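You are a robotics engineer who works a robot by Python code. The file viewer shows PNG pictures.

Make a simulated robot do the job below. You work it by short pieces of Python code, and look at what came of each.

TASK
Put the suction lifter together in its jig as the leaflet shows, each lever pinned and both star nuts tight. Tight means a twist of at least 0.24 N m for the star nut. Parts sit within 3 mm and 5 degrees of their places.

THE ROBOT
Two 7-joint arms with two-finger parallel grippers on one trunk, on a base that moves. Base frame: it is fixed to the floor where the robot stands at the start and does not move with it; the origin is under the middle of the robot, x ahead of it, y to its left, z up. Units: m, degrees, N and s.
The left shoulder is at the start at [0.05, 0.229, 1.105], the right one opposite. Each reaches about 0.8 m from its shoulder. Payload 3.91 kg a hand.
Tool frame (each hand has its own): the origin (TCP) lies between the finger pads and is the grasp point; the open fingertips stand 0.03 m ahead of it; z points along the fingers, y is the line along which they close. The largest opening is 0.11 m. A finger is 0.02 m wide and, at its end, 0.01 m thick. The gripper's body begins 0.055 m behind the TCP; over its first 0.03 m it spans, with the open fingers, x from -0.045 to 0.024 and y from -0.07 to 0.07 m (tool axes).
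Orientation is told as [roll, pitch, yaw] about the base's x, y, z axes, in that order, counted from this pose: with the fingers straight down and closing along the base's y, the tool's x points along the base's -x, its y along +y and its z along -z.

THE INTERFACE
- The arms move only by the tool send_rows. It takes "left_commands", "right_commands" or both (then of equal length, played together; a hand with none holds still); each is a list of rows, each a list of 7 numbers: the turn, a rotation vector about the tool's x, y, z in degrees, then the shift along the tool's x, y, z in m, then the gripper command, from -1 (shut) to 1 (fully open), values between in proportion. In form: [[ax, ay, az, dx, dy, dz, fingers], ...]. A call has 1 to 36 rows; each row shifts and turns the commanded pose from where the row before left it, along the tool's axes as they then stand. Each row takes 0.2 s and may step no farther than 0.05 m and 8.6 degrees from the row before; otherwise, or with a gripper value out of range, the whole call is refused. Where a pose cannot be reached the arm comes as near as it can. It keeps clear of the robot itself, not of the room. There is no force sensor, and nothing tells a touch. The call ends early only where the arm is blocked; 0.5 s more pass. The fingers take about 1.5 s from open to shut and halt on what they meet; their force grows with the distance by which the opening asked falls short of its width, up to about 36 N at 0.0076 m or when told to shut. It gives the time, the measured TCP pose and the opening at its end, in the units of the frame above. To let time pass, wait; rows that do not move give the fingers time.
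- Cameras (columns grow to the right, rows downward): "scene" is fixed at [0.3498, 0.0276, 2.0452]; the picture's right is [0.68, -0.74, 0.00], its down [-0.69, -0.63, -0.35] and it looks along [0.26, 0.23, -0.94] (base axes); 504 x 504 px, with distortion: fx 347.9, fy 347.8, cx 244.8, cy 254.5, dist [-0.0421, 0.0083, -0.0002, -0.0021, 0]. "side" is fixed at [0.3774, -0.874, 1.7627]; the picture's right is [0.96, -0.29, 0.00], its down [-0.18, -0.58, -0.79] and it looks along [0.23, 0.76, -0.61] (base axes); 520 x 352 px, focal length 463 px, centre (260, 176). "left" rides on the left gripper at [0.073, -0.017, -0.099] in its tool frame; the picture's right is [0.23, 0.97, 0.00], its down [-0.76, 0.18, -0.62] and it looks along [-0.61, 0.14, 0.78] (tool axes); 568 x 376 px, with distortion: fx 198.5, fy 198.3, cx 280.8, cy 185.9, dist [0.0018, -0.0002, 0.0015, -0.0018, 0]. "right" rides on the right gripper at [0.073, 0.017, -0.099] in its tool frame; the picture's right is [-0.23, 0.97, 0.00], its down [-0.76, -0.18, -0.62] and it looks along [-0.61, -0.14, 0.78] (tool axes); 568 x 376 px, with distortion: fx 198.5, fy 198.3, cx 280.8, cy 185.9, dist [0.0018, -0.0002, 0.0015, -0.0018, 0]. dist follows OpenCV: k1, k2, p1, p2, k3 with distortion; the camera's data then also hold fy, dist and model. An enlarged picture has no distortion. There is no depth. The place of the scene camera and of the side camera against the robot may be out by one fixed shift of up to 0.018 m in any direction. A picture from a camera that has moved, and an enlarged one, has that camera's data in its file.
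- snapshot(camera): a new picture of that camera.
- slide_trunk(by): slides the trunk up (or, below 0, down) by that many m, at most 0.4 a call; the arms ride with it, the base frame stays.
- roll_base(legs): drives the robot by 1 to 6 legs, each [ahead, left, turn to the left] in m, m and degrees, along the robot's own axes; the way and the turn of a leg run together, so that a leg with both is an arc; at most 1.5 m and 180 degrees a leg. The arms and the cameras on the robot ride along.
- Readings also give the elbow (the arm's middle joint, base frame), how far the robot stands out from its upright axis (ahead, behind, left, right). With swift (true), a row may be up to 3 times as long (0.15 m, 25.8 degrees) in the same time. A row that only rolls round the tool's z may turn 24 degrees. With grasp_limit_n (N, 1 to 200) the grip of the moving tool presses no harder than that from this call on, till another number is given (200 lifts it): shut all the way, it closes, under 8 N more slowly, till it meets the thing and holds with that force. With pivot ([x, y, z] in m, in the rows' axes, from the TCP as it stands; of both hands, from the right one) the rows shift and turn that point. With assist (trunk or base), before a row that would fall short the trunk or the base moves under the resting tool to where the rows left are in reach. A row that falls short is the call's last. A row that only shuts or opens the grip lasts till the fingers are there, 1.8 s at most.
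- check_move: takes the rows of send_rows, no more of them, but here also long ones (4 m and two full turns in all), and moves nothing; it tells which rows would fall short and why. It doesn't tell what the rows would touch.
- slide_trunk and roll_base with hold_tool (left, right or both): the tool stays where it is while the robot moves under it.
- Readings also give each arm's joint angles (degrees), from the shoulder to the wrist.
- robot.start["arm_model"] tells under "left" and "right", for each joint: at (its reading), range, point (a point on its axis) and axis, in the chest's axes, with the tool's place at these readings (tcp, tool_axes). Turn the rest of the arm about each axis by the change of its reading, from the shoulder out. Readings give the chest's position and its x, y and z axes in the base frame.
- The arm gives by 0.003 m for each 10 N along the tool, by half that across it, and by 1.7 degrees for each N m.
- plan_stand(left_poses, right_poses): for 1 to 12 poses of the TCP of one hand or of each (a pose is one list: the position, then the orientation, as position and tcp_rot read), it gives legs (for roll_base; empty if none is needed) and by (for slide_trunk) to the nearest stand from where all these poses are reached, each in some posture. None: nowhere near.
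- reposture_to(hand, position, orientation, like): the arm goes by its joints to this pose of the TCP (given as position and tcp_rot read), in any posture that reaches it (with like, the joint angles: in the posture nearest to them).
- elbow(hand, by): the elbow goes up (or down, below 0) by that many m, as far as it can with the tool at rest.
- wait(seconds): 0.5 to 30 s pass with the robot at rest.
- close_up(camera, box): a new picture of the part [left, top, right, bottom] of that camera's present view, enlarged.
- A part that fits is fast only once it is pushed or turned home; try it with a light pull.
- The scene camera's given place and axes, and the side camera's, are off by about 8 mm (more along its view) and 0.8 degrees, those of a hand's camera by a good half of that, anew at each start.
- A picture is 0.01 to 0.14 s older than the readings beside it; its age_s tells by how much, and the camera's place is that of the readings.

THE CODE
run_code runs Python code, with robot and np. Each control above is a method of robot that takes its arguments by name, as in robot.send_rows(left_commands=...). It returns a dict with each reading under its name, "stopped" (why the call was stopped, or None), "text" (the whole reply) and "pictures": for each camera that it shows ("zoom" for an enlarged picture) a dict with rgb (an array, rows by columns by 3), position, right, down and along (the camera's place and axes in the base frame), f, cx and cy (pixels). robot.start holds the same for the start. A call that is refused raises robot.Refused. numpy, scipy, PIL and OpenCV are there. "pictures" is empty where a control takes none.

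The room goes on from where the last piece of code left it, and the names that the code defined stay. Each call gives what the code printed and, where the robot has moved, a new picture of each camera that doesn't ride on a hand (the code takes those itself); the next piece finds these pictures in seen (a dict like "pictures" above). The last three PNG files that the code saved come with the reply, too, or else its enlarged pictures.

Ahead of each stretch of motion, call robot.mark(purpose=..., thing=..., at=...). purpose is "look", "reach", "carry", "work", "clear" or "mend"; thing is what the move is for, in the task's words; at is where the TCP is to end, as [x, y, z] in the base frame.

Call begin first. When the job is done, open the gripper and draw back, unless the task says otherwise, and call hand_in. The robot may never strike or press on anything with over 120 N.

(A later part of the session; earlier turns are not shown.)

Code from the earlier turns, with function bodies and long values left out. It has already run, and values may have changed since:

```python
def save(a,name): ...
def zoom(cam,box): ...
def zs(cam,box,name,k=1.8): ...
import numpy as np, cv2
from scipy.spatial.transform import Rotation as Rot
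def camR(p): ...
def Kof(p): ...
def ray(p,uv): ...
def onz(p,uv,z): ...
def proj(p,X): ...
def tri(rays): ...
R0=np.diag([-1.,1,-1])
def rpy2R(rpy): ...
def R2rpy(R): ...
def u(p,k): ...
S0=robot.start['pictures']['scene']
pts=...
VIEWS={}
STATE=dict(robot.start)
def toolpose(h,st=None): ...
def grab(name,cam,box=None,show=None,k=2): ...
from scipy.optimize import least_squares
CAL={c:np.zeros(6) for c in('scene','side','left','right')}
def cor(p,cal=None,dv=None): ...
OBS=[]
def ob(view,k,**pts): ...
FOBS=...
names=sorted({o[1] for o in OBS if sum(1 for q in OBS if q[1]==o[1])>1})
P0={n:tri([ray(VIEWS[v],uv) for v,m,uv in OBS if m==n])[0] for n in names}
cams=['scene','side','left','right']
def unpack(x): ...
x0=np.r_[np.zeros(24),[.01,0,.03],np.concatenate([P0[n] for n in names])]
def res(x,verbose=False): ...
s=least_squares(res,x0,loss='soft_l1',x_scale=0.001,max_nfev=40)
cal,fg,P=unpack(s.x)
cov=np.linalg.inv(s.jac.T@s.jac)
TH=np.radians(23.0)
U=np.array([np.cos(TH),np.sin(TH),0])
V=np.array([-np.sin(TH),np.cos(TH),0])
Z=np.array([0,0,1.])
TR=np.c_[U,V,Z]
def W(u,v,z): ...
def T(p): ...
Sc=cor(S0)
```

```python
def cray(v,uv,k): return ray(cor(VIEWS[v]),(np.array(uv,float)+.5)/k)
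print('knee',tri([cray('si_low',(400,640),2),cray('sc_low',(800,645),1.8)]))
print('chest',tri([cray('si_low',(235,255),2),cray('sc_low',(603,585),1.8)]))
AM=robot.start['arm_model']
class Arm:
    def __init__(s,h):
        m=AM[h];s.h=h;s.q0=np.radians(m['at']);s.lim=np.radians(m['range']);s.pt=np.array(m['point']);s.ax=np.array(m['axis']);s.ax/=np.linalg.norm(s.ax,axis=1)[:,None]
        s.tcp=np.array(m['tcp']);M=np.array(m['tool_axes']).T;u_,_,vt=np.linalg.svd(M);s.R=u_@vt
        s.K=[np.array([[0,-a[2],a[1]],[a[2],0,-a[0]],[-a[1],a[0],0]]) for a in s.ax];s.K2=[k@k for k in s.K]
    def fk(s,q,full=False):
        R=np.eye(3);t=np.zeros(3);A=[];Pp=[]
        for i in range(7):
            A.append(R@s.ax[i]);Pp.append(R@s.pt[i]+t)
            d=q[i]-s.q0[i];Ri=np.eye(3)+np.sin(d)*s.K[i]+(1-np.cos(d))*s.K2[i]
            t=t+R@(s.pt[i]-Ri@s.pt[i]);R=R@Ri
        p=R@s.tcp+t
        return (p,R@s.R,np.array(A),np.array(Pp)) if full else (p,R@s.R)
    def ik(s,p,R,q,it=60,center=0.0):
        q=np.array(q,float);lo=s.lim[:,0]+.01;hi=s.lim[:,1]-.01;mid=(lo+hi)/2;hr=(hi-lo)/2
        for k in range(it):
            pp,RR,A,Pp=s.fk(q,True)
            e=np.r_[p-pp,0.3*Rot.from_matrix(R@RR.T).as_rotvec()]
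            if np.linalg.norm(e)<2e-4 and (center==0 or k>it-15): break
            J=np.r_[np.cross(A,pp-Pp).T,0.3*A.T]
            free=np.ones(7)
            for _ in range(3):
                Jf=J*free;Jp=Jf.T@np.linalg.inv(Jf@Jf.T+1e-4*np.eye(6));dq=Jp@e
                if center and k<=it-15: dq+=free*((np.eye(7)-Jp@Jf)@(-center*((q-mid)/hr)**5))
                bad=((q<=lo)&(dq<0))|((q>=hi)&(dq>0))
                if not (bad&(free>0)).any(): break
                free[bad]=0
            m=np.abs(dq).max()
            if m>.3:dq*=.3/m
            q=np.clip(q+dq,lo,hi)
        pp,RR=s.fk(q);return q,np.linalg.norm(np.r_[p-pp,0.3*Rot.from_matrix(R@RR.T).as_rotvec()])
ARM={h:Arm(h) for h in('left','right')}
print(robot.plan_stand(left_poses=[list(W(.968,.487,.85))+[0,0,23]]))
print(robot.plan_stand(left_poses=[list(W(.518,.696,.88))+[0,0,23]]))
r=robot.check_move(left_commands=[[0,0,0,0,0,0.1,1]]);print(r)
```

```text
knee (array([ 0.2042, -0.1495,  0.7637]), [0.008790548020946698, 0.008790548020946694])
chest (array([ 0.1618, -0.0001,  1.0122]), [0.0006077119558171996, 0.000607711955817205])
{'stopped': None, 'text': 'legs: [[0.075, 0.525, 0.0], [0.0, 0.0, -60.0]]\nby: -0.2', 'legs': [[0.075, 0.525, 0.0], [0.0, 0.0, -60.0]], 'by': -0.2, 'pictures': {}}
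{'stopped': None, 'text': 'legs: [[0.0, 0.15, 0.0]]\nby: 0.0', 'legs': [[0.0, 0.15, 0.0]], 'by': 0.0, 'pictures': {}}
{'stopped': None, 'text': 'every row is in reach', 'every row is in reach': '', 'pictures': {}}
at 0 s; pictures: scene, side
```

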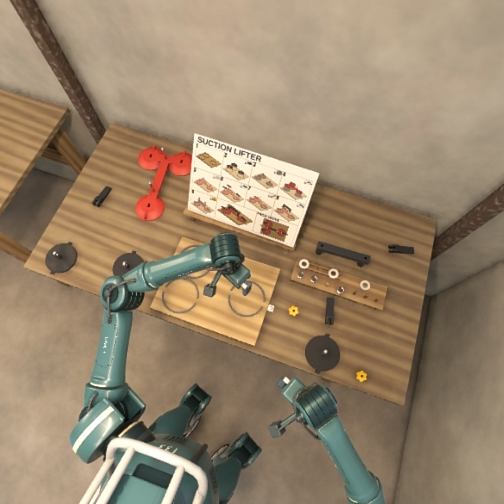

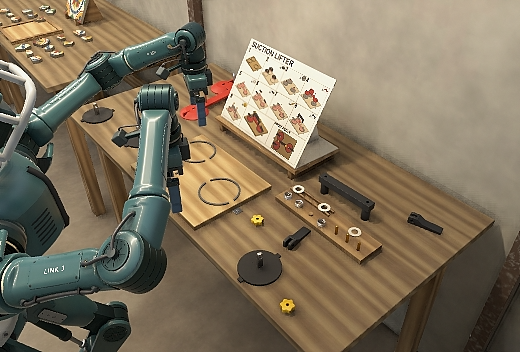

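```python
src2='''
import time
from scipy.ndimage import map_coordinates, gaussian_filter1d
SZ={'scene':(504,504),'side':(520,352),'left':(568,376),'right':(568,376)}
F0={'scene':347.9,'side':463.2,'left':198.5,'right':198.5}
RAW={c:{k:v for k,v in robot.start['pictures'][c].items() if k!='rgb'} for c in SZ}
VW={}
def tp(h,st=None):
    st=st or STATE
    return TR.T@np.array(st[h+'_position'],float),TR.T@rpy2R(st[h+'_tcp_rot'])
def mosaic(name,cam,box=None,zf=6):
    w,h=SZ[cam]
    if box is None: box=[0,0,w,h]
    box=[max(0,box[0]),max(0,box[1]),min(w,box[2]),min(h,box[3])]
    tw,th=w/zf,h/zf
    nx=max(1,int(np.ceil((box[2]-box[0]-3)/(tw-5))));ny=max(1,int(np.ceil((box[3]-box[1]-3)/(th-5))))
    xs=np.linspace(box[0],box[2]-tw,nx) if nx>1 else [(box[0]+box[2]-tw)/2]
    ys=np.linspace(box[1],box[3]-th,ny) if ny>1 else [(box[1]+box[3]-th)/2]
    tiles=[]
    for y in ys:
        for x in xs:
            x=float(np.clip(x,0,w-tw));y=float(np.clip(y,0,h-th))
            tiles.append(robot.close_up(camera=cam,box=[x,y,x+tw,y+th])['pictures']['zoom'])
    f=F0[cam]*zf
    lo=np.min([[-t['cx']/t['f'],-t['cy']/t['f']] for t in tiles],0)*f;hi=np.max([[(w-t['cx'])/t['f'],(h-t['cy'])/t['f']] for t in tiles],0)*f
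    Wd,Hd=np.ceil(hi-lo).astype(int);cx,cy=-lo
    acc=np.zeros((Hd,Wd,3),np.float32);ws=np.zeros((Hd,Wd),np.float32)
    wy=np.minimum(np.arange(h)+.5,h-np.arange(h)-.5);wx=np.minimum(np.arange(w)+.5,w-np.arange(w)-.5);wt=(np.minimum(np.minimum.outer(wy,wx),20)**2).astype(np.float32)
    for t in tiles:
        s=f/t['f'];M=np.array([[s,0,cx+s*(.5-t['cx'])-.5],[0,s,cy+s*(.5-t['cy'])-.5]])
        x0=max(0,int(M[0,2])-2);y0=max(0,int(M[1,2])-2);x1=min(Wd,int(M[0,2]+s*w)+3);y1=min(Hd,int(M[1,2]+s*h)+3);M[0,2]-=x0;M[1,2]-=y0
        a=cv2.warpAffine(t['rgb'].astype(np.float32),M,(x1-x0,y1-y0),flags=cv2.INTER_CUBIC,borderMode=cv2.BORDER_REPLICATE);b=cv2.warpAffine(wt,M,(x1-x0,y1-y0))
        acc[y0:y1,x0:x1]+=a*b[...,None];ws[y0:y1,x0:x1]+=b
    t=tiles[0]
    v=dict(name=name,cam=cam,rgb=np.clip(acc/np.maximum(ws,1e-6)[...,None],0,255).astype(np.uint8),valid=ws>4,f=f,cx=cx,cy=cy,p=TR.T@np.array(t['position']),R=TR.T@camR(t),
           t=STATE['t'],tools={h_:tp(h_) for h_ in('left','right')},gap={h_:STATE[h_+'_finger_gap'] for h_ in('left','right')},key={h_:POSEKEY(h_) for h_ in('left','right')})
    for h_ in('left','right'):
        k=v['key'][h_]
        if k+'0' not in PAR:
            for i in range(6): par(k+str(i),0,np.radians(.07) if i<3 else .0003)
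    VW[name]=v;return v
def POSEKEY(h): return '%s@%.2f_'%(h,STATE['t'])
PAR={};PRI={};MEAS={}
def par(n,v,s=None,mean=None):
    PAR[n]=float(v);PRI[n]=(float(v if mean is None else mean),s if s is not None else 1.0)
def rv(w):
    th=np.sqrt(w[0]*w[0]+w[1]*w[1]+w[2]*w[2]);K=np.array([[0,-w[2],w[1]],[w[2],0,-w[0]],[-w[1],w[0],0]])
    return np.eye(3)+K if th<1e-9 else np.eye(3)+np.sin(th)/th*K+(1-np.cos(th))/th**2*K@K
def six(Q,k): return np.array([Q[k+str(i)] for i in range(6)])
def vtool(v,h,Q=None):
    Q=PAR if Q is None else Q
    p,R=v['tools'][h];d=six(Q,v['key'][h]);return p+d[3:],rv(d[:3])@R
def vcam(v,Q=None):
    Q=PAR if Q is None else Q
    c=six(Q,v['cam']);p=v['p']+v['R']@c[3:];R=v['R']@rv(c[:3])
    if v['cam'] in('left','right'):
        d=six(Q,v['key'][v['cam']]);o=v['tools'][v['cam']][0];D=rv(d[:3]);p=o+D@(p-o)+d[3:];R=D@R
    return p,R
def pj(v,X,Q=None):
    p,R=vcam(v,Q);c=(np.atleast_2d(X)-p)@R
    return np.c_[v['f']*c[:,0]/c[:,2]+v['cx'],v['f']*c[:,1]/c[:,2]+v['cy']]
def vray(v,uv):
    p,R=vcam(v);d=R@np.array([(uv[0]-v['cx'])/v['f'],(uv[1]-v['cy'])/v['f'],1]);return p,d/np.linalg.norm(d)
def vonz(v,uv,z):
    o,d=vray(v,uv);return o+d*(z-o[2])/d[2]
def rawuv(cam,X):
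    r=RAW[cam]
    if cam in('left','right'):
        tpp,tR=tp(cam);p=tpp+tR@MOUNT[cam][0];R=tR@MOUNT[cam][1]
    else: p=TR.T@r['position'];R=TR.T@camR(r)
    c=six(PAR,cam);p=p+R@c[3:];R=R@rv(c[:3]);q=dict(r);q['position']=p;q['right'],q['down'],q['along']=R.T
    return proj(q,X)
def look(name,cam,X,r=0.03,zf=6):
    X=np.atleast_2d(X);C=np.concatenate([X+r*np.array(d) for d in([1,0,0],[-1,0,0],[0,1,0],[0,-1,0],[0,0,1],[0,0,-1],[.7,.7,0],[.7,-.7,0],[-.7,.7,0],[-.7,-.7,0])])
    uv=rawuv(cam,C);return mosaic(name,cam,[*uv.min(0),*uv.max(0)],zf)
CROP={}
def crop(vn,X=None,r=0.03,size=700,curves=(),pts=(),box=None,gain=1.0,gamma=1.0,tag=None):
    v=VW[vn]
    if box is None:
        if X is None: box=[0,0,v['rgb'].shape[1],v['rgb'].shape[0]]
        else:
            uv=pj(v,X)[0];p,R=vcam(v);rp=r*v['f']/((np.array(X)-p)@R[:,2]);box=[uv[0]-rp,uv[1]-rp,uv[0]+rp,uv[1]+rp]
    k=size/max(box[2]-box[0],box[3]-box[1]);M=np.array([[k,0,k*(.5-box[0])-.5],[0,k,k*(.5-box[1])-.5]])
    src=v['rgb']
    if k<.7: src=cv2.GaussianBlur(src,(0,0),.4/k)
    im=cv2.warpAffine(src,M,(int(round(k*(box[2]-box[0]))),int(round(k*(box[3]-box[1])))),flags=cv2.INTER_CUBIC)
    if gain!=1 or gamma!=1: im=np.clip(255*gain*(im/255.)**gamma,0,255).astype(np.uint8)
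    im=np.ascontiguousarray(im);cols=[(0,255,0),(0,255,255),(255,0,255),(255,255,0),(80,160,255)]
    for i,c in enumerate(curves):
        q=((pj(v,c)-box[:2])*k-.5);cv2.polylines(im,[np.round(q*16).astype(np.int32)],False,cols[i%5],1,cv2.LINE_AA,4)
    for i,c in enumerate(pts):
        c=np.atleast_2d(c);q=(((pj(v,c) if c.shape[1]==3 else c)-box[:2])*k-.5)
        for a in q:
            if np.abs(a).max()<1e4: cv2.circle(im,tuple(int(t) for t in np.round(a*16)),20,cols[i%5],-1,cv2.LINE_AA,4)
    CROP[tag or vn]=(vn,np.array(box[:2],float),k);return im
def cuv(tag,xy):
    vn,o,k=CROP[tag];return o+(np.array(xy,float)+.5)/k
def show(name,*ims):
    H=max(i.shape[0] for i in ims);save(np.concatenate([np.pad(i,((0,H-i.shape[0]),(0,0),(0,0))) for i in ims],1),name)
class Track(dict):
    def __init__(s,d): s.d=d;s.used=set()
    def __getitem__(s,k): s.used.add(k);return s.d[k]
def addm(key,vn,fn,m,n,sig):
    t=Track(PAR);pj(VW[vn],fn(t),t);MEAS[key]=dict(v=vn,fn=fn,m=np.array(m,float),n=np.array(n,float),sig=sig,dep=sorted(t.used))
def addpt(key,vn,fn,uv,sig=1.0):
    addm(key,vn,lambda Q:np.tile(fn(Q),(2,1)),[uv,uv],np.eye(2),sig)
def mres(M,Q=None):
    Q=PAR if Q is None else Q
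    return ((pj(VW[M['v']],M['fn'](Q),Q)-M['m'])*M['n']).sum(1)
def solve(keys=None,free=None,it=4,verbose=False):
    Ms=[MEAS[k] for k in (keys if keys is not None else MEAS)]
    nm=sorted({d for M in Ms for d in M['dep'] if (free is None or free(d)) and PRI[d][1]>0});ix={n:i for i,n in enumerate(nm)}
    for _ in range(it):
        H=np.diag([1/PRI[n][1]**2 for n in nm]);g=np.array([(PAR[n]-PRI[n][0])/PRI[n][1]**2 for n in nm])
        for M in Ms:
            dep=[d for d in M['dep'] if d in ix]
            if not dep: continue
            r=mres(M);J=np.zeros((len(r),len(dep)))
            for j,d in enumerate(dep):
                o=PAR[d];PAR[d]=o+1e-6;J[:,j]=(mres(M)-r)/1e-6;PAR[d]=o
            w=1/(1+(r/(1.5*M['sig']))**2)/M['sig']**2*min(1,12/len(r))
            ii=[ix[d] for d in dep];H[np.ix_(ii,ii)]+=J.T@(J*w[:,None]);g[ii]+=J.T@(w*r)
        C=np.linalg.inv(H);dx=-C@g
        for n,d in zip(nm,dx): PAR[n]+=d
    global SD
    SD=dict(zip(nm,np.sqrt(np.diag(C))))
    if verbose: report(keys)
def report(keys=None,thr=0):
    for k in (keys if keys is not None else MEAS):
        r=mres(MEAS[k]);e=np.median(np.abs(r))
        if e>=thr: print('  ',k,len(r),'med %.2f mean %.2f'%(e,np.mean(np.clip(r,-3,3))))
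def pv(*ns,k=1000): print(' '.join('%s=%.2f(%.2f)'%(n,PAR[n]*(57.2958 if n.endswith(('.a','.rx','.ry','.rz')) else k),SD.get(n,0)*(57.2958 if n.endswith(('.a','.rx','.ry','.rz')) else k)) for n in ns))
def edges(key,vn,fn,search=4,pol=0,chan=None,minc=3,sig=0.5,test=None,sm=1.0):
    """fn(Q)->(X,X+tangent eps,X+outward eps); pol=+1: brighter outside"""
    v=VW[vn];X,Xt,Xo=fn(PAR);uv=pj(v,X);t=pj(v,Xt)-uv;t/=np.linalg.norm(t,axis=1)[:,None]+1e-12;n=np.c_[t[:,1],-t[:,0]];n*=np.where(((pj(v,Xo)-uv)*n).sum(1)<0,-1,1)[:,None]
    p,R=vcam(v);ok=(X-p)@R[:,2]>.02
    mg=8;s=np.arange(-search-mg,search+mg+.01,.25);tt=np.arange(-2,2.1,1)
    G=uv[:,None,None,:]+s[None,:,None,None]*n[:,None,None,:]+tt[None,None,:,None]*t[:,None,None,:]-.5
    gx=np.clip(G[...,0].reshape(len(X),-1),-5,3e4).astype(np.float32);gy=np.clip(G[...,1].reshape(len(X),-1),-5,3e4).astype(np.float32)
    ok&=cv2.remap(v['valid'].view(np.uint8),gx,gy,cv2.INTER_NEAREST).min(1)>0
    if ok.sum()<3: MEAS.pop(key,None);return 0
    x0=max(0,int(gx[ok].min())-2);y0=max(0,int(gy[ok].min())-2);sub=v['rgb'][y0:int(gy[ok].max())+3,x0:int(gx[ok].max())+3].astype(np.float32)
    I=cv2.remap(sub,gx-x0,gy-y0,cv2.INTER_LINEAR).reshape(len(X),len(s),len(tt),3).mean(2)
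    D=gaussian_filter1d(I,sm*4,axis=1,order=1)*4
    ch=np.array([1/3.]*3 if chan is None else chan)
    g=np.linalg.norm(D,axis=2)/1.732 if (pol==0 and chan is None) else (np.abs(D@ch) if pol==0 else pol*(D@ch))
    gg=np.where(np.abs(s)<=search,g*np.exp(-.5*(s/(1.2*search))**2),-1e9);j=gg.argmax(1);i=np.arange(len(X))
    for _ in range(4): j=np.clip(np.where(g[i,j+1]>g[i,j],j+1,np.where(g[i,j-1]>g[i,j],j-1,j)),2,len(s)-3)
    a,b,c=g[i,j-1],g[i,j],g[i,j+1];ok&=(b>=a)&(b>=c)&(b>minc)
    off=s[j]+.25*.5*(a-c)/np.minimum(a-2*b+c,-1e-9)
    if test is not None: ok&=test(I[i,np.clip(j-14,0,len(s)-1)],I[i,np.clip(j+14,0,len(s)-1)])
    if ok.sum()<3: MEAS.pop(key,None);return 0
    idx=np.where(ok)[0];addm(key,vn,lambda Q:fn(Q)[0][idx],(uv+off[:,None]*n)[idx],n[idx],sig);return len(idx)
def Rz(a): c,s=np.cos(a),np.sin(a);return np.array([[c,-s,0],[s,c,0],[0,0,1.]])
def Ry(a): c,s=np.cos(a),np.sin(a);return np.array([[c,0,s],[0,1,0],[-s,0,c]])
def Rx(a): c,s=np.cos(a),np.sin(a);return np.array([[1,0,0],[0,c,-s],[0,s,c]])
'''
open('lib2.py','w').write(src2);exec(src2)
MOUNT={}
for h in('left','right'):
    p,R=toolpose(h);MOUNT[h]=(R.T@(RAW[h]['position']-p),R.T@camR(RAW[h]));print(MOUNT[h])
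for c in cams:
    for i in range(6): par(c+str(i),CAL[c][i],((0.014,0.012) if c in('scene','side') else (0.006,0.004))[i//3],0)
t0=time.time()
mosaic('sc0','scene',[20,118,440,410]);print(time.time()-t0)
mosaic('si0','side',[70,35,500,330]);print(time.time()-t0)
mosaic('l0','left',[0,0,568,260],4);mosaic('r0','right',[150,0,568,230],4);print(time.time()-t0)
show('a.png',crop('sc0',size=500))
```

```text
(array([ 0.0736, -0.0169, -0.098 ]), array([[ 0.2249, -0.7632, -0.6057],
       [ 0.9744,  0.1759,  0.14  ],
       [-0.0003, -0.6217,  0.7833]]))
(array([ 0.0737,  0.0169, -0.0985]), array([[-0.2255, -0.7623, -0.6066],
       [ 0.9742, -0.176 , -0.141 ],
       [ 0.0007, -0.6228,  0.7824]]))
16.009340524673462
32.90225863456726
48.9480996131897
at 0 s; pictures: a.png
```

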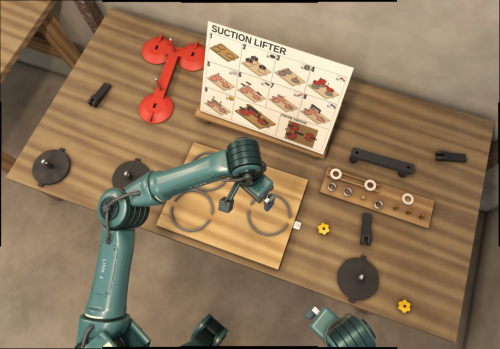

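```python
src3='''
def pose(Q,o):
    """object frame: free on the bench, or riding in a hand (name holds @)"""
    return np.array([Q[o+'.x'],Q[o+'.y'],Q[o+'.z']]),Rz(Q[o+'.a'])@Ry(Q[o+'.ry'])@Rx(Q[o+'.rx'])
def obj(o,x,y,z,a=0,sz=.01,sr=0,sa=.2,sxy=.02):
    par(o+'.x',x,sxy);par(o+'.y',y,sxy);par(o+'.z',z,sz);par(o+'.a',np.radians(a),sa);par(o+'.rx',0,sr);par(o+'.ry',0,sr)
def free(o): return lambda Q:pose(Q,o)
def held(o,vn,h):
    def f(Q):
        p,R=vtool(VW[vn],h,Q);q,S=pose(Q,o);R=R@R0;return p+R@q,R@S
    return f
def val(Q,x): return x(Q) if callable(x) else (Q[x] if isinstance(x,str) else x)
def arc(fr,r,z,ang,c=(0,0),inward=False,plane='z'):
    ang=np.asarray(ang,float);N=np.c_[np.cos(ang),np.sin(ang),0*ang];Tn=np.c_[-np.sin(ang),np.cos(ang),0*ang]
    pm={'z':[0,1,2],'y':[0,2,1],'x':[2,0,1]}[plane]
    def fn(Q):
        p,R=fr(Q);X=np.array([val(Q,c[0]),val(Q,c[1]),val(Q,z)])+val(Q,r)*N;X=X[:,pm]@R.T+p
        return X,X+1e-4*Tn[:,pm]@R.T,X+(-1e-4 if inward else 1e-4)*N[:,pm]@R.T
    return fn
def seg(fr,a,b,out,n=10,m=(.1,.9)):
    s=np.linspace(m[0],m[1],n)[:,None]
    def fn(Q):
        p,R=fr(Q);A=np.array([val(Q,t) for t in a]);B=np.array([val(Q,t) for t in b]);X=(A+s*(B-A))@R.T+p
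        return X,X+1e-4*R@(B-A)/np.linalg.norm(B-A),X+1e-4*R@np.array(out,float)
    return fn
def neg(n,k=-1,c=0): return lambda Q:k*Q[n]+c
def facing(vn,fn):
    X,Xt,Xo=fn(PAR);d=vcam(VW[vn])[0]-X;d/=np.linalg.norm(d,axis=1)[:,None];return ((Xo-X)*1e4*d).sum(1)
def silarc(key,vn,fr,r,zt,zb,ang,c=(0,0),inward=False,rb=None,**kw):
    ang=np.asarray(ang);f=facing(vn,arc(fr,r,zt,ang,c,inward));n=0
    if (f<-.03).sum()>2: n+=edges(key+'t',vn,arc(fr,r,zt,ang[f<-.03],c,inward),**kw)
    if zb is not None and (f>.03).sum()>2: n+=edges(key+'b',vn,arc(fr,rb or r,zb,ang[f>.03],c,inward),**kw)
    return n
def silseg(key,vn,fr,a,b,out,zt,zb,n=8,m=(.1,.9),**kw):
    f=facing(vn,seg(fr,(*a,zt),(*b,zt),(*out,0))).mean();z=zt if f<0 else zb
    if z is None: return 0
    return edges(key,vn,seg(fr,(*a,z),(*b,z),(*out,0),n,m),**kw)
wood=lambda c:(c[:,0]>c[:,2]*1.35)&(c[:,0]>85)&(c[:,1]>.6*c[:,0])
dark=lambda c:(c.max(1)<135)&(c[:,0]>=c[:,1]-4)&(c[:,0]<1.5*c[:,2]+12)
t_dw=lambda i,o:dark(i)&wood(o)
D=np.radians
def fit_pad(vn,o,fr=None,search=5,test=t_dw):
    fr=fr or free(o);k=vn+':'+o;ang=D(np.r_[np.arange(10,171,4),np.arange(190,351,4)])
    n=silarc(k+':disc',vn,fr,'pad.r','pad.h',0,ang,rb='pad.rb',search=search,pol=1,test=test)
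    for sx in(1,-1):
        for sy in(1,-1):
            n+=silseg(k+':tab%d%d'%(sx,sy),vn,fr,(neg('pad.r',sx),neg('pad.tw',sy)),(neg('pad.tl',sx),neg('pad.tw',sy)),(0,sy),'pad.th',0,5,(.3,.8),search=search,pol=1,test=test)
        n+=silseg(k+':tabe%d'%sx,vn,fr,(neg('pad.tl',sx),'pad.tw'),(neg('pad.tl',sx),neg('pad.tw')),(sx,0),'pad.th',0,5,(.2,.8),search=search,pol=1,test=test)
    return n
RC={'S':(neg('jig.L'),0),'N':(0,'jig.w'),'F':(0,neg('jig.w'))}
def fit_rings(vn,which='SNF',search=4,inner=True):
    fr=free('jig');ang=D(np.r_[np.arange(14,167,4),np.arange(194,347,4)]);n=0
    for w in which:
        a=ang
        if w!='S': a=ang[np.abs(np.sin(ang)+(1 if w=='N' else -1))>.04]
        n+=silarc(vn+':ringo'+w,vn,fr,'ring.ro','ring.h',None,a,RC[w],search=search,pol=1,test=t_dw)
        if inner: n+=silarc(vn+':ringi'+w,vn,fr,'ring.ri','ring.h',None,a,RC[w],True,search=search,pol=1,test=t_dw)
    return n
def fit_rect(vn,o,x0,x1,y0,y1,z=0,search=4,sides='abcd',**kw):
    fr=free(o);n=0
    for nm,a,b,out in(('a',(x0,y0),(x1,y0),(0,-1)),('b',(x0,y1),(x1,y1),(0,1)),('c',(x0,y0),(x0,y1),(-1,0)),('d',(x1,y0),(x1,y1),(1,0))):
        if nm in sides: n+=silseg(vn+':'+o+nm,vn,fr,a,b,out,z,None,24,(.04,.96),search=search,**kw)
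    return n
def showfit(vn,X=None,r=.08,size=700,pre='',extra=(),**kw):
    ks=[k for k in MEAS if MEAS[k]['v']==vn and pre in k]
    return crop(vn,X,r,size,pts=[np.concatenate([MEAS[k]['m'] for k in ks]),np.concatenate([MEAS[k]['fn'](PAR) for k in ks])] if ks else (),curves=extra,**kw)
def drop(s):
    for k in [k for k in MEAS if s in k]: del MEAS[k]
'''
open('lib3.py','w').write(src3);exec(src3)
# jig frame: origin between rings N and F on the jig's top, x along +V
obj('jig',.603,.208,.8322,90);par('jig.L',.226,.003);par('jig.w',.0675,.003);par('ring.ro',.065,.003);par('ring.ri',.061,.003);par('ring.h',.005,.002)
par('jig.x0',-.305,.005);par('jig.x1',.086,.005);par('jig.y0',-.145,.005);par('jig.y1',.145,.005)
for n_,v_,s_ in(('pad.r',.06,.003),('pad.rb',.06,.003),('pad.h',.006,.002),('pad.th',.004,.002),('pad.tw',.007,.002),('pad.tl',.07,.003)): par(n_,v_,s_)
par('tz',.816,.01)
obj('padR',.5114,-.3243,.816,-7);obj('padL1',.518,.6958,.816,-2);obj('padL2',.567,.4348,.816,0)
def padcurves(fr):
    p,R=fr(PAR);a=np.linspace(0,2*np.pi,90);q=PAR
    return [np.c_[q['pad.r']*np.cos(a),q['pad.r']*np.sin(a),0*a+q['pad.h']]@R.T+p,np.array([[1,1,1],[1,-1,1],[-1,-1,1],[-1,1,1],[1,1,1]])*[q['pad.tl'],q['pad.tw'],q['pad.th']]@R.T+p]
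show('a.png',*[crop('sc0',pose(PAR,o)[0],.085,420,curves=padcurves(free(o))) for o in('padR','padL1','padL2')])
```

```text
at 0 s; pictures: a.png
```

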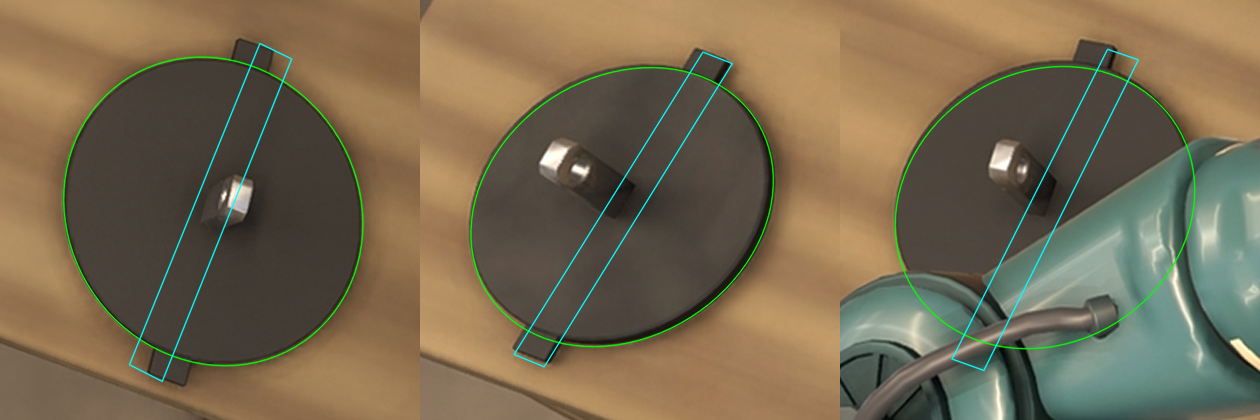

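```python
obj('padR',.5114,-.3243,.816,0);obj('padL1',.518,.6958,.816,1);obj('padL2',.569,.4365,.816,9)
def tie(o,z):
    pass
_pose=pose
ZT={'padR':'tz','padL1':'tz','padL2':'tz'}
def pose(Q,o):
    z=val(Q,ZT[o]) if o in ZT else Q[o+'.z']
    return np.array([Q[o+'.x'],Q[o+'.y'],z]),Rz(Q[o+'.a'])@Ry(Q[o+'.ry'])@Rx(Q[o+'.rx'])
# carry the clicked points over
MAP={'scene':'sc0','side':'si0','left':'l0','right':'r0'}
def conv(view,uv):
    p=VIEWS[view];v=VW[MAP[p['cam']]];return v['name'],np.array([(uv[0]-p['cx'])/p['f']*v['f']+v['cx'],(uv[1]-p['cy'])/p['f']*v['f']+v['cy']]),v['f']/p['f']
def P3(n): return lambda Q:np.array([Q[n+'.x'],Q[n+'.y'],Q[n+'.z']])
def pt3(n,X,s=.02):
    for a,b in zip('xyz',X): par(n+'.'+a,b,s)
for n in names: pt3('c_'+n,T(P[n]))
for view,n,uv in OBS:
    if n in P:
        vn,q,s_=conv(view,uv);addpt('click:'+view+':'+n,vn,P3('c_'+n),q,1.0*s_)
par('fg.x',.0096,.001,.01);par('fg.y',0.0001,.0005,0);par('fg.z',.03,.001)
def tipfn(vn,h,sx,sy):
    def f(Q):
        p,R=vtool(VW[vn],h,Q);return p+R@np.array([sx*Q['fg.x'],sy*(VW[vn]['gap'][h]/2+Q['fg.y']),Q['fg.z']])
    return f
for view,h,sx,sy,uv in FOBS:
    vn,q,s_=conv(view,(np.array(uv)+.5)/2);addpt('tip:%s%d%d'%(vn,sx,sy),vn,tipfn(vn,h,sx,sy),q,1.0*s_)
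for n,X in(('w1',T(P['w1'])),('w2',T(P['w2'])),('w3',T(P['w3'])),('nut1',T(P['nut1'])),('nut2',T(P['nut2']))): obj(n,*X,sa=0)
par('w.ro',.016,.002);par('w.ri',.0085,.002);par('nut.ri',.004,.001)
obj('rack',.7677,-.315,.8311,0);par('rack.x',.7677,.02);par('rack.hx',.045,.003);par('rack.hy',.171,.003)
full=D(np.arange(0,360,12))
def fit_washer(vn,o,fr=None,search=4,**kw):
    fr=fr or free(o)
    return edges(vn+':'+o+':o',vn,arc(fr,'w.ro',0,full),search=search,pol=-1,chan=[0,.3,.7],minc=8,**kw)+edges(vn+':'+o+':i',vn,arc(fr,'w.ri',0,full,inward=True),search=search,pol=-1,chan=[0,.3,.7],minc=8,**kw)
def fit_nuthole(vn,o,fr=None,search=3): return edges(vn+':'+o+':hole',vn,arc(fr or free(o),'nut.ri',0,full,inward=True),search=search,pol=-1,chan=[.5,.5,0],minc=8,test=lambda i,o:(i[:,0]>170)&(i[:,2]<.6*i[:,0]))
for rep,se in enumerate((8,5,3,3)):
    for vn in('sc0','si0','l0','r0'):
        for o in('padR','padL1','padL2'): fit_pad(vn,o,search=se)
        fit_rings(vn,search=min(se,4))
        fit_rect(vn,'jig','jig.x0','jig.x1','jig.y0','jig.y1',search=min(se,5),pol=-1,test=lambda i,o:wood(i)&(i[:,0]>150)&(o[:,0]>o[:,2]*1.2))
        for o in('nut1','nut2'): fit_nuthole(vn,o)
    for vn in('sc0','si0'):
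        for o in('w1','w2','w3'): fit_washer(vn,o,search=min(se,4))
    solve(it=3)
report(thr=.6)
for c in cams: print(c,np.degrees(six(PAR,c)[:3]),six(PAR,c)[3:]*1000)
pv('tz','jig.x','jig.y','jig.z','jig.a','jig.L','jig.w','ring.ro','ring.ri','ring.h','pad.r','pad.rb','pad.h','pad.th','pad.tw','pad.tl','w.ro','w.ri','nut.ri','fg.x','fg.y','fg.z')
for o in('padR','padL1','padL2'): pv(o+'.x',o+'.y',o+'.a')
show('a.png',showfit('sc0',[.6,.1,.83],.22,650),showfit('l0',None,size=900))
```

```text
click:si_rack:rackFR 2 med 0.69 mean 0.26
   click:si_rack:rackNR 2 med 0.71 mean 0.29
   click:si_rack:levA 2 med 0.74 mean 0.24
   click:si_rack:rackNL 2 med 0.68 mean -0.33
   click:l_jig:jigNR 2 med 1.06 mean 0.94
   click:l_jig:jigFR 2 med 1.23 mean -1.23
   click:l_jig:jigFL 2 med 0.95 mean -0.95
   click:l_jig:screwR 2 med 0.74 mean 0.18
   click:l_jig:Snr 2 med 0.81 mean 0.69
   click:l_jig:Sfr 2 med 0.83 mean 0.15
   click:l_jig:Sfl 2 med 0.69 mean 0.14
   click:l_jig:Nnl 2 med 0.60 mean -0.60
   click:l_jig:Ffr 2 med 0.72 mean 0.72
   click:sc_jig:jigNR 2 med 1.39 mean -0.24
   click:sc_jig:jigFR 2 med 0.72 mean -0.72
   click:sc_jig:Snr 2 med 1.09 mean 1.09
   click:sc_jig:Sfr 2 med 1.17 mean -1.17
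   click:sc_jig:Sfl 2 med 0.91 mean -0.91
   click:sc_jig:Nfr 2 med 1.56 mean -1.46
   click:sc_jig:Nnl 2 med 0.66 mean -0.66
   click:si_jig:jigNR 2 med 0.89 mean -0.89
   click:si_jig:Snr 2 med 0.70 mean -0.70
   click:si_jig:Snl 2 med 0.74 mean -0.74
   click:si_jig:Sfl 2 med 1.00 mean -1.00
   click:si_jig:Fnr 2 med 1.06 mean -1.06
   click:si_jig:Ffr 2 med 1.53 mean -1.53
   click:r_jig:jigNR 2 med 0.66 mean 0.04
   click:r_jig:screwR 2 med 1.14 mean -1.04
   click:r_jig:Sfr 2 med 0.84 mean -0.84
   click:r_jig:Snl 2 med 0.79 mean -0.79
   click:r_jig:Sfl 2 med 0.72 mean -0.71
   click:r_jig:Nfr 2 med 0.80 mean 0.69
   click:r_jig:Ffr 2 med 1.07 mean -0.62
   click:r_padR:stemR 2 med 1.07 mean 0.35
   click:sc_padR:stemR 2 med 0.69 mean 0.65
   click:l_padR:stemR 2 med 0.76 mean 0.40
   click:l_body:slotA 2 med 0.63 mean -0.21
   click:si_body:slotS 2 med 0.80 mean -0.80
   click:sc_padL:stemL2 2 med 1.83 mean 1.35
   si0:padL2:discb 9 med 0.63 mean -0.55
   l0:ringiSt 14 med 1.02 mean -1.20
scene [ 0.7077 -0.1726  0.1176] [-0.0496 12.4652  2.2614]
side [-0.224  -0.4774  0.1439] [-4.4705  9.8429 -1.2887]
left [ 0.3322 -0.1251 -0.0985] [7.5476 0.4753 2.0001]
right [-0.3589 -0.258   0.2151] [-0.8113 -1.3482 -1.0466]
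tz=816.89(1.33) jig.x=602.02(0.72) jig.y=207.03(0.47) jig.z=833.06(1.33) jig.a=89.93(0.06) jig.L=225.73(0.31) jig.w=67.25(0.10) ring.ro=65.96(0.10) ring.ri=59.48(0.09) ring.h=4.82(0.18) pad.r=59.19(0.10) pad.rb=59.23(0.09) pad.h=5.80(0.11) pad.th=4.24(0.12) pad.tw=7.61(0.05) pad.tl=69.18(0.10) w.ro=18.10(0.04) w.ri=9.65(0.04) nut.ri=4.15(0.03) fg.x=9.55(0.09) fg.y=0.08(0.40) fg.z=29.81(0.91)
padR.x=510.88(0.68) padR.y=-324.41(0.53) padR.a=-0.12(0.07)
padL1.x=518.64(0.95) padL1.y=694.31(1.08) padL1.a=-1.30(0.09)
padL2.x=568.63(0.80) padL2.y=434.34(0.74) padL2.a=8.07(0.09)
at 0 s; pictures: a.png
```

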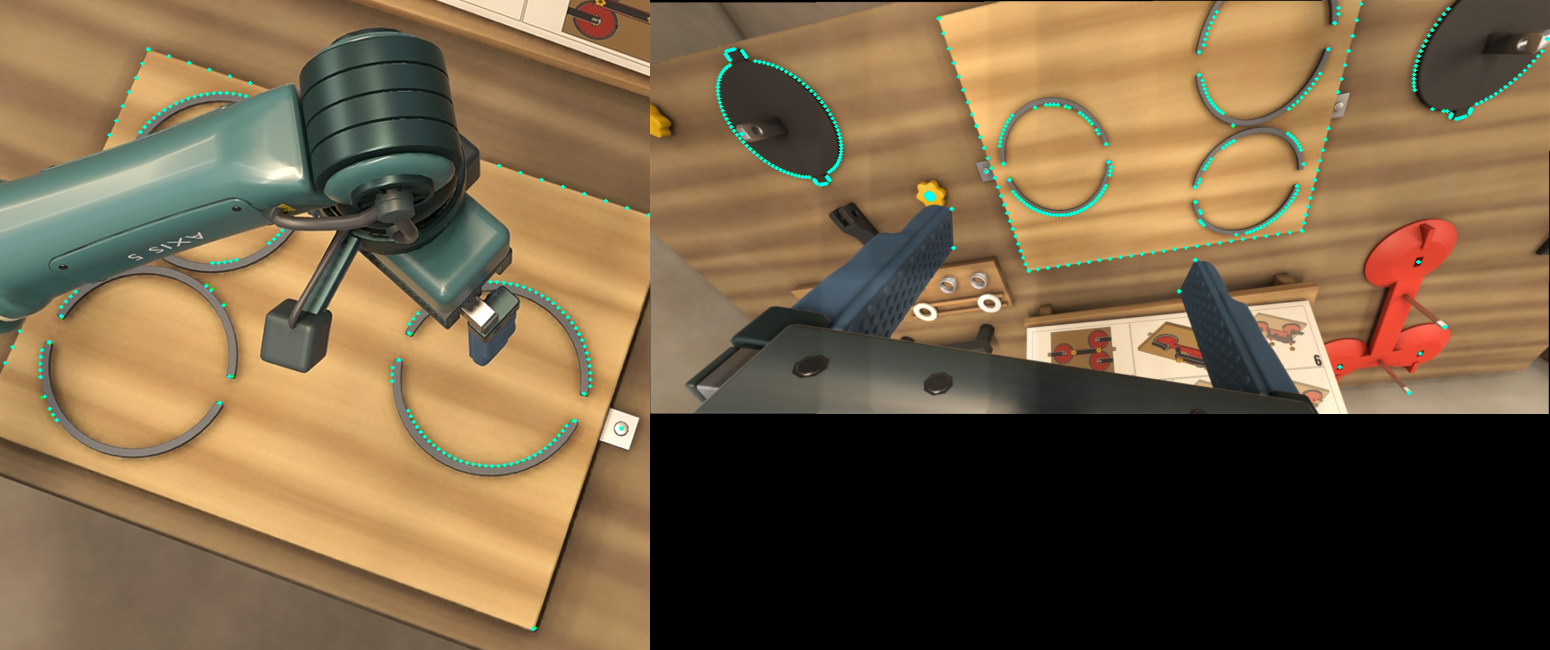

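```python
dark=lambda c:(c.max(1)<165)&(c[:,0]>=c[:,1]-4)&(c[:,0]<1.4*c[:,2]+12)&(c[:,0]-c[:,2]<38)
def rawray(cam,uv):
    r=dict(RAW[cam]);r['cam']=cam;CAL[cam]=six(PAR,cam);o,d=ray(cor(r),uv);return T(o),T(d)
for n,a,b in(('TL',(194.5,134),(251,38)),('TR',(319.5,173),(336,79.5)),('BR',(293.5,248.5),(294,168)),('BL',(188,209),(221,115.5))):
    print(n,tri([rawray('scene',a),rawray('side',b)]))
print('belly',[ (lambda o,d:o+d*(-o[1]/d[1]))(*cray('si_low',q,2)) for q in((235,255),(190,320),(150,368),(100,65))])
show('a.png',crop('si0',[.748,-.324,.838],.022,400),crop('sc0',[.748,-.324,.838],.022,400),crop('si0',[.748,-.415,.845],.025,400))
show('b.png',crop('si0',[.511,-.324,.852],.035,500,gamma=.7),crop('l0',[.511,-.324,.852],.045,500,gamma=.7),crop('si0',[.48,-.465,.826],.03,500))
```

```text
TL (array([0.9874, 0.2959, 1.1349]), [2.5336113531579743e-05, 2.533611353197331e-05])
TR (array([ 0.9765, -0.1229,  1.1349]), [0.0009101934774558918, 0.0009101934774558628])
BR (array([ 0.8207, -0.1201,  0.8789]), [3.7570251380757005e-05, 3.7570251380598115e-05])
BL (array([0.8449, 0.3038, 0.8707]), [0.0014224712098848092, 0.0014224712098850714])
belly [array([ 0.1617, -0.    ,  1.0109]), array([ 0.1203, -0.    ,  0.9617]), array([0.0846, 0.    , 0.9254]), array([ 0.1263, -0.    ,  1.1775])]
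at 0 s; pictures: a.png, b.png
```

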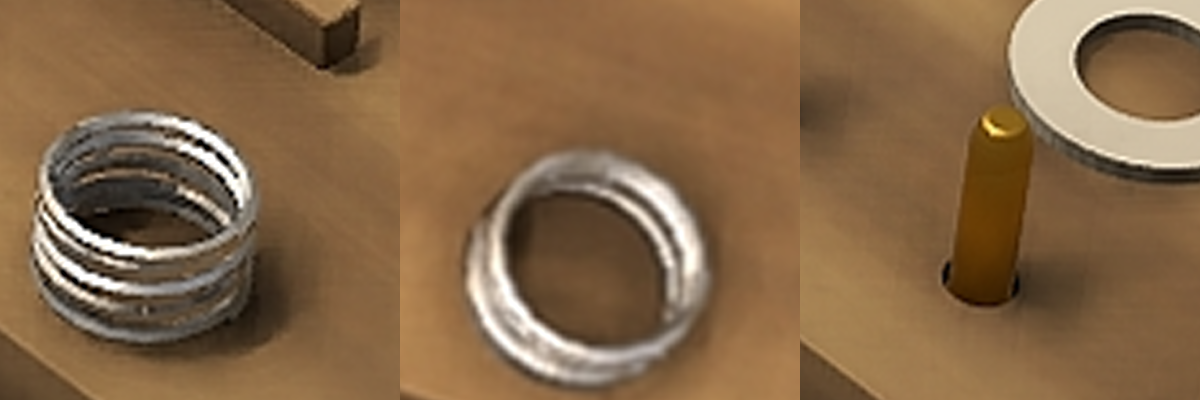

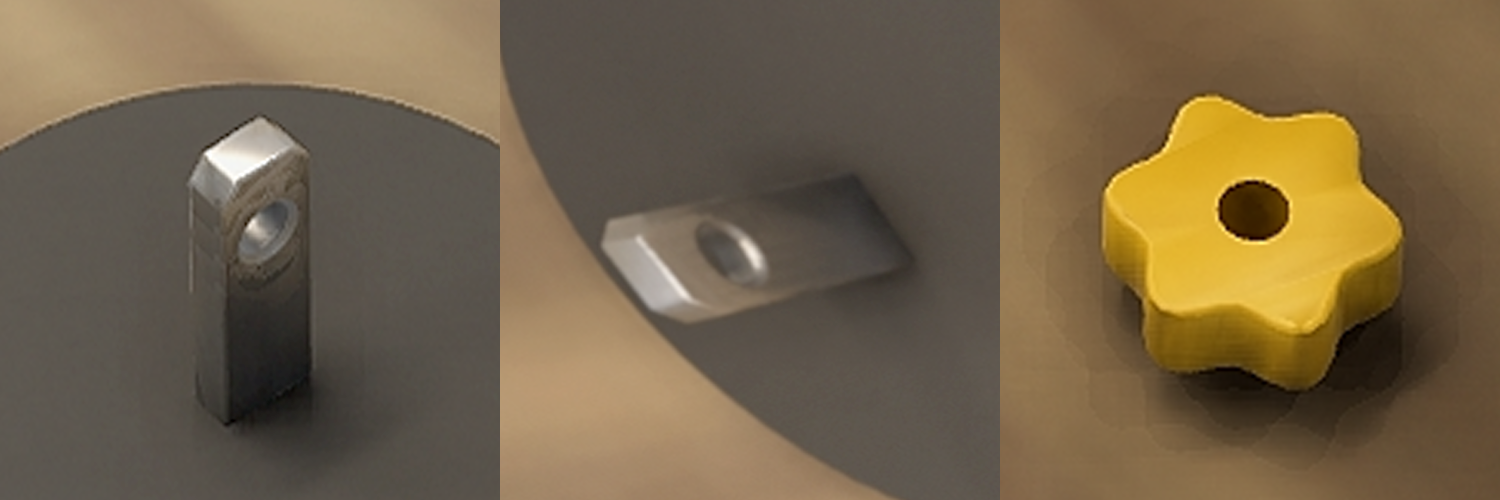

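```python
src4='''
def Rt(yaw,pitch=0,roll=0): return Rz(D(yaw))@Ry(D(pitch))@Rx(D(roll))@R0
def pose6(p,R,ref=None):
    e=Rot.from_matrix(R@R0.T).as_euler('ZYX',degrees=True)
    if ref is not None: e[0]+=360*np.round((ref-e[0])/360)
    return np.r_[p,e]
def grip_of(gap): return float(np.clip(2*gap/.11-1,-1,1))
def upd(r):
    for k,v in r.items():
        if k not in('pictures','text'): STATE[k]=v
    for h in('left','right'): NOW[h]=pose6(*tp(h),ref=CMD[h][3])
def state():
    for h in('left','right'):
        e=NOW[h]-CMD[h][:6]
        print(h,np.round(NOW[h][:3],4),np.round(NOW[h][3:],1),'err',np.round(e[:3]*1000,1),np.round(e[3:],1),'gap %.4f'%STATE[h+'_finger_gap'],STATE[h+'_joint angles'],'elb',np.round(T(STATE[h+'_elbow']),2))
    b=STATE['robot x, y, heading'];print('t',STATE['t'],'base',np.round(T([b[0],b[1],0])[:2],3),round(b[2]-23,1),'chest z',STATE['chest position'][2],'stopped',STATE['stopped'])
def traj(h,wps,start,v=.2,w=38,wz=80,blend=2.0):
    """wps: [u,v,z,yaw,pitch,roll,grip(,speed)]; None keeps a value"""
    K=[np.array(start,float)];Tm=[0]
    for q in wps:
        q=list(q)+[None]*(8-len(q));a=K[-1];b=np.array([a[i] if q[i] is None else q[i] for i in range(7)],float);sp=q[7] or v
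        ang=np.degrees(Rot.from_matrix(Rt(0,*a[4:6]).T@Rt(0,*b[4:6])).magnitude());ang=np.hypot(ang,b[3]-a[3]);d=np.linalg.norm(b[:3]-a[:3])
        K.append(b);Tm.append(Tm[-1]+max(d/sp,ang/w,1e-3)/.2)
    K=np.array(K);Tm=np.array(Tm);tot=Tm[-1]+blend
    def at(n):
        t=np.arange(1,n+1)*tot/n;s=t[:,None]-np.linspace(0,blend,21)[None,:]
        X=np.stack([np.interp(s,Tm,K[:,i]).mean(1) for i in range(7)],1);X[-1]=K[-1]
        X[:,6]=K[np.clip(np.searchsorted(Tm,t-blend/2),1,len(K)-1),6];X[-1,6]=K[-1,6]
        return X
    return int(np.ceil(tot-.05)),at
def torows(start,X):
    rows=[];p=np.array(start[:3]);R=Rt(*start[3:6])
    for x in X:
        S=Rt(*x[3:6]);rows.append([float(t) for t in np.r_[np.degrees(Rot.from_matrix(R.T@S).as_rotvec()),R.T@(x[:3]-p),x[6]]]);p=x[:3];R=S
    return rows
def plan(left=None,right=None,sync=True,**kw):
    J={h:w for h,w in(('left',left),('right',right)) if w is not None};S={h:np.r_[(NOW[h] if sync else CMD[h][:6]),CMD[h][6]] for h in J}
    tr={h:traj(h,J[h],S[h],**kw) for h in J};n=max(t[0] for t in tr.values());X={}
    for h in J:
        m=tr[h][0] if tr[h][0]<.6*n else n;x=tr[h][1](m);X[h]=np.r_[x,np.tile(x[-1],(n-m,1))]
    return X,{h:torows(S[h],X[h]) for h in J}
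def check(left=None,right=None,**kw):
    X,rows=plan(left,right,**kw);n=len(next(iter(rows.values())))
    if n>36:
        ii=np.unique(np.round(np.linspace(0,n-1,36)).astype(int));rows={h:torows(NOW[h],X[h][ii]) for h in X}
    t=robot.check_move(**{h+'_commands':r for h,r in rows.items()})['text'];print(n,'rows:',t);return 'every row is in reach' in t
def go(left=None,right=None,limit=None,chk=True,quiet=False,**kw):
    if chk and not check(left,right,**kw): print('NOT MOVED');return None
    X,rows=plan(left,right,**kw);n=len(next(iter(rows.values())));parts=np.array_split(np.arange(n),int(np.ceil(n/36)))
    for ii in parts:
        a={h+'_commands':[r[i] for i in ii] for h,r in rows.items()}
        if limit: a['grasp_limit_n']=limit
        r=robot.send_rows(**a)
        for h in X: CMD[h]=X[h][ii[-1]].copy()
        upd(r)
        if r['stopped']: print(r['text'][:600]);break
    if not quiet: state()
    return r
def fingers(left=None,right=None,limit=None,n=1):
    a={}
    for h,g in(('left',left),('right',right)):
        if g is not None: a[h+'_commands']=[[0,0,0,0,0,0,g]]*n;CMD[h][6]=g
    if limit: a['grasp_limit_n']=limit
    r=robot.send_rows(**a);upd(r);print('gaps',STATE['left_finger_gap'],STATE['right_finger_gap'],'t',STATE['t'],r['stopped']);return r
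def mark(purpose,thing,at): robot.mark(purpose=purpose,thing=thing,at=[float(x) for x in W(*at[:3])])
def drive(u,v,hd,**kw):
    b=STATE['robot x, y, heading'];d=Rz(D(-b[2]))[:2,:2]@(W(u,v,0)[:2]-b[:2]);th=D(hd+23-b[2])
    if abs(th)>1e-4: d=np.linalg.solve(np.array([[np.sin(th),np.cos(th)-1],[1-np.cos(th),np.sin(th)]])/th,d)
    r=robot.roll_base(legs=[[float(d[0]),float(d[1]),float(np.degrees(th))]],**kw)
    for h in CMD:
        if kw.get('hold_tool') not in(h,'both'): CMD[h][3]+=np.degrees(th)
    upd(r)
    for h in CMD: CMD[h][:6]=NOW[h]
    if r['stopped']: print(r['text'][:500])
    state();return r
def tochest(stand,x):
    B=Rz(D(stand[2]));return B.T@(np.array(x[:3])-[stand[0],stand[1],stand[3]]),B.T@Rt(*x[3:6])
def iktest(h,stand,poses,q=None,pr=True):
    A=ARM[h];q=np.radians(STATE[h+'_joint angles']) if q is None else q;prev=None;worst=0
    for x in poses:
        x=np.array(list(x)+[0]*(6-len(x)),float)
        if prev is None: prev=pose6(*(lambda p,R:(Rz(D(stand[2]))@p+[stand[0],stand[1],stand[3]],Rz(D(stand[2]))@R))(*A.fk(q)),ref=x[3] if False else stand[2]);
        n=int(max(np.linalg.norm(x[:3]-prev[:3])/.05,np.abs(x[3:]-prev[3:]).max()/12))+1;em=0
        for s in np.linspace(0,1,n+1)[1:]:
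            q,e=A.ik(*tochest(stand,prev+s*(x-prev)),q,it=25,center=.1);em=max(em,e)
        prev=x;worst=max(worst,em);el=Rz(D(stand[2]))@A.fk(q,True)[3][3]+[stand[0],stand[1],stand[3]]
        if pr: print(h,np.round(x,3),'e %.1f/%.1f'%(e*1e3,em*1e3),np.round(np.degrees(q)).astype(int),'elb',np.round(el,2))
    return q,worst
'''
open('lib4.py','w').write(src4);exec(src4)
NOW={h:pose6(*tp(h)) for h in('left','right')};CMD={h:np.r_[NOW[h],1] for h in NOW}
stA=(.23,.05,0,1.105)
iktest('left',stA,[[.569,.434,.93,8],[.569,.434,.865,8],[.669,.207,.95,90],[.669,.207,.881,90],[.519,.694,.95,179],[.519,.694,.865,179],[.535,.207,.95,90],[.535,.207,.881,90]])
iktest('right',stA,[[.511,-.324,.93,0],[.511,-.324,.865,0],[.602,-.019,.95,-90],[.602,-.019,.881,-90],[.748,-.174,.865,0],[.669,.207,.94,0],[.748,-.324,.865,0],[.748,-.324,.865,-90],[.79,-.406,.865,-90],[.87,-.295,.89,-90],[.87,-.295,.89,-90,0,20]])
show('a.png',np.zeros((8,8,3),np.uint8))
```

```text
left [0.569 0.434 0.93  8.    0.    0.   ] e 0.0/0.0 [  98   88  -95  123  -88   92 -137] elb [0.31 0.59 1.11]
left [0.569 0.434 0.865 8.    0.    0.   ] e 0.0/0.0 [  84   87  -94  122  -96   82 -137] elb [0.31 0.59 1.1 ]
left [ 0.669  0.207  0.95  90.     0.     0.   ] e 0.0/0.0 [ 99  42 -95 107 -83  89 -25] elb [0.52 0.47 1.14]
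left [ 0.669  0.207  0.881 90.     0.     0.   ] e 0.0/0.0 [  93   41 -100  107  -90   82  -25] elb [0.53 0.47 1.11]
left [  0.519   0.694   0.95  179.      0.      0.   ] e 0.0/0.0 [ 73 102 -71  84 -87  93 -18] elb [0.24 0.59 1.12]
left [  0.519   0.694   0.865 179.      0.      0.   ] e 0.0/0.0 [ 62 101 -78  84 -83  76 -19] elb [0.25 0.59 1.13]
left [ 0.535  0.207  0.95  90.     0.     0.   ] e 0.0/0.0 [ 87  50 -79 136 -85  98  -4] elb [0.5 0.5 1.1]
left [ 0.535  0.207  0.881 90.     0.     0.   ] e 0.0/0.0 [ 86  50 -93 136 -97  87  -4] elb [0.49 0.5  1.09]
right [ 0.511 -0.324  0.93   0.     0.     0.   ] e 0.0/0.0 [  95   97  -91  134  -88   93 -143] elb [ 0.26 -0.49  1.1 ]
right [ 0.511 -0.324  0.865  0.     0.     0.   ] e 0.0/0.0 [  79   96  -91  134  -98   80 -142] elb [ 0.27 -0.49  1.11]
right [  0.602  -0.019   0.95  -90.      0.      0.   ] e 0.0/0.0 [101  30 -95 115 -81  86  -5] elb [ 0.55 -0.32  1.16]
right [  0.602  -0.019   0.881 -90.      0.      0.   ] e 0.0/0.0 [  95   29 -102  115  -90   80   -4] elb [ 0.56 -0.31  1.13]
right [ 0.748 -0.174  0.865  0.     0.     0.   ] e 0.0/0.0 [  89   42  -98   87  -90   81 -135] elb [ 0.52 -0.37  1.1 ]
right [0.669 0.207 0.94  0.    0.    0.   ] e 0.0/0.0 [  98  -16  -96   60  -79   87 -105] elb [ 0.57 -0.08  1.14]
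right [ 0.748 -0.324  0.865  0.     0.     0.   ] e 0.0/0.0 [  88   56  -97   80  -90   82 -156] elb [ 0.47 -0.43  1.1 ]
right [  0.748  -0.324   0.865 -90.      0.      0.   ] e 0.0/0.0 [ 86  56 -93  80 -91  83 -66] elb [ 0.47 -0.43  1.09]
right [  0.79   -0.406   0.865 -90.      0.      0.   ] e 0.0/0.0 [ 85  51 -92  55 -89  84 -86] elb [ 0.49 -0.41  1.09]
right [  0.87   -0.295   0.89  -90.      0.      0.   ] e 0.0/0.0 [ 88  25 -92  28 -88  87 -87] elb [ 0.57 -0.29  1.09]
right [  0.87   -0.295   0.89  -90.      0.     20.   ] e 0.0/0.0 [ 87  44 -92  64 -98  67 -68] elb [ 0.52 -0.38  1.09]
at 0 s; pictures: a.png
```

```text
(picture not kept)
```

```python
mark('reach','pad',[.569,.434,.93])
r=drive(.23,.05,0)
if not r['stopped']:
    g=grip_of(.04)
    go(left=[[.5686,.4343,.93,8.1,0,0,g]],right=[[.5109,-.3244,.93,-.1,0,0,g]])
```

```text
left [0.7592 0.2944 1.1336] [-0.3  0.   0. ] err [0. 0. 0.] [0. 0. 0.] gap 0.1100 [109.8, 36.3, -81.1, 70.7, -80.9, 114.4, -142.3] elb [0.53 0.45 1.2 ]
right [ 0.6384 -0.0483  1.154 ] [-0.5  0.   0. ] err [0. 0. 0.] [0. 0. 0.] gap 0.1098 [110.3, 26.8, -71.6, 93.4, -68.2, 115.2, -105.4] elb [ 0.55 -0.3   1.21]
t 2.1 base [0.235 0.055] -0.3 chest z 1.1059 stopped None
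12 rows: every row is in reach
left [0.5702 0.4352 0.9292] [ 7.7 -0.2 -0.1] err [ 1.6  0.9 -0.8] [-0.4 -0.2 -0.1] gap 0.0397 [101.6, 89.6, -98.7, 124.1, -88.4, 92.0, -137.3] elb [0.31 0.59 1.11]
right [ 0.511  -0.3238  0.9289] [0.2 0.1 0. ] err [ 0.1  0.6 -1.1] [0.3 0.1 0. ] gap 0.0399 [98.8, 97.8, -94.9, 134.8, -88.2, 93.5, -143.5] elb [ 0.26 -0.49  1.1 ]
t 5.1 base [0.236 0.055] -0.3 chest z 1.1063 stopped None
at 5 s; pictures: scene, side
```

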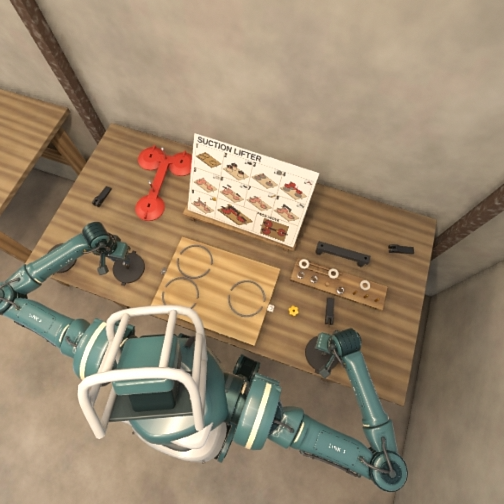

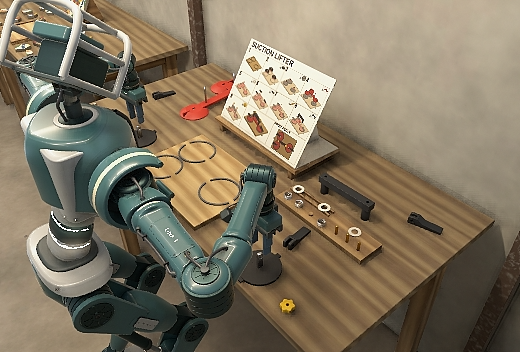

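```python
mosaic('l1','left',[0,0,568,250],3);mosaic('r1','right',[0,0,568,250],3)
mosaic('sc1','scene',[100,228,290,350]);mosaic('si1','side',[140,130,300,240])
for vn,h in(('l1','left'),('r1','right')):
    p,R=VW[vn]['tools'][h];print(R.T@(VW[vn]['p']-p),np.degrees(Rot.from_matrix(MOUNT[h][1].T@R.T@VW[vn]['R']).as_rotvec()))
def tips(vn,h): return np.array([tipfn(vn,h,sx,sy)(PAR) for sx in(1,-1) for sy in(1,-1)])
show('a.png',crop('l1',size=1400,curves=padcurves(free('padL2')),pts=[tips('l1','left')]))
show('b.png',crop('r1',size=1400,curves=padcurves(free('padR')),pts=[tips('r1','right')]))
```

```text
[ 0.075  -0.0162 -0.0988] [-0.2629 -0.0077 -0.1712]
[ 0.0734  0.0169 -0.0969] [-0.1327 -0.0195  0.2116]
at 5 s; pictures: a.png, b.png
```

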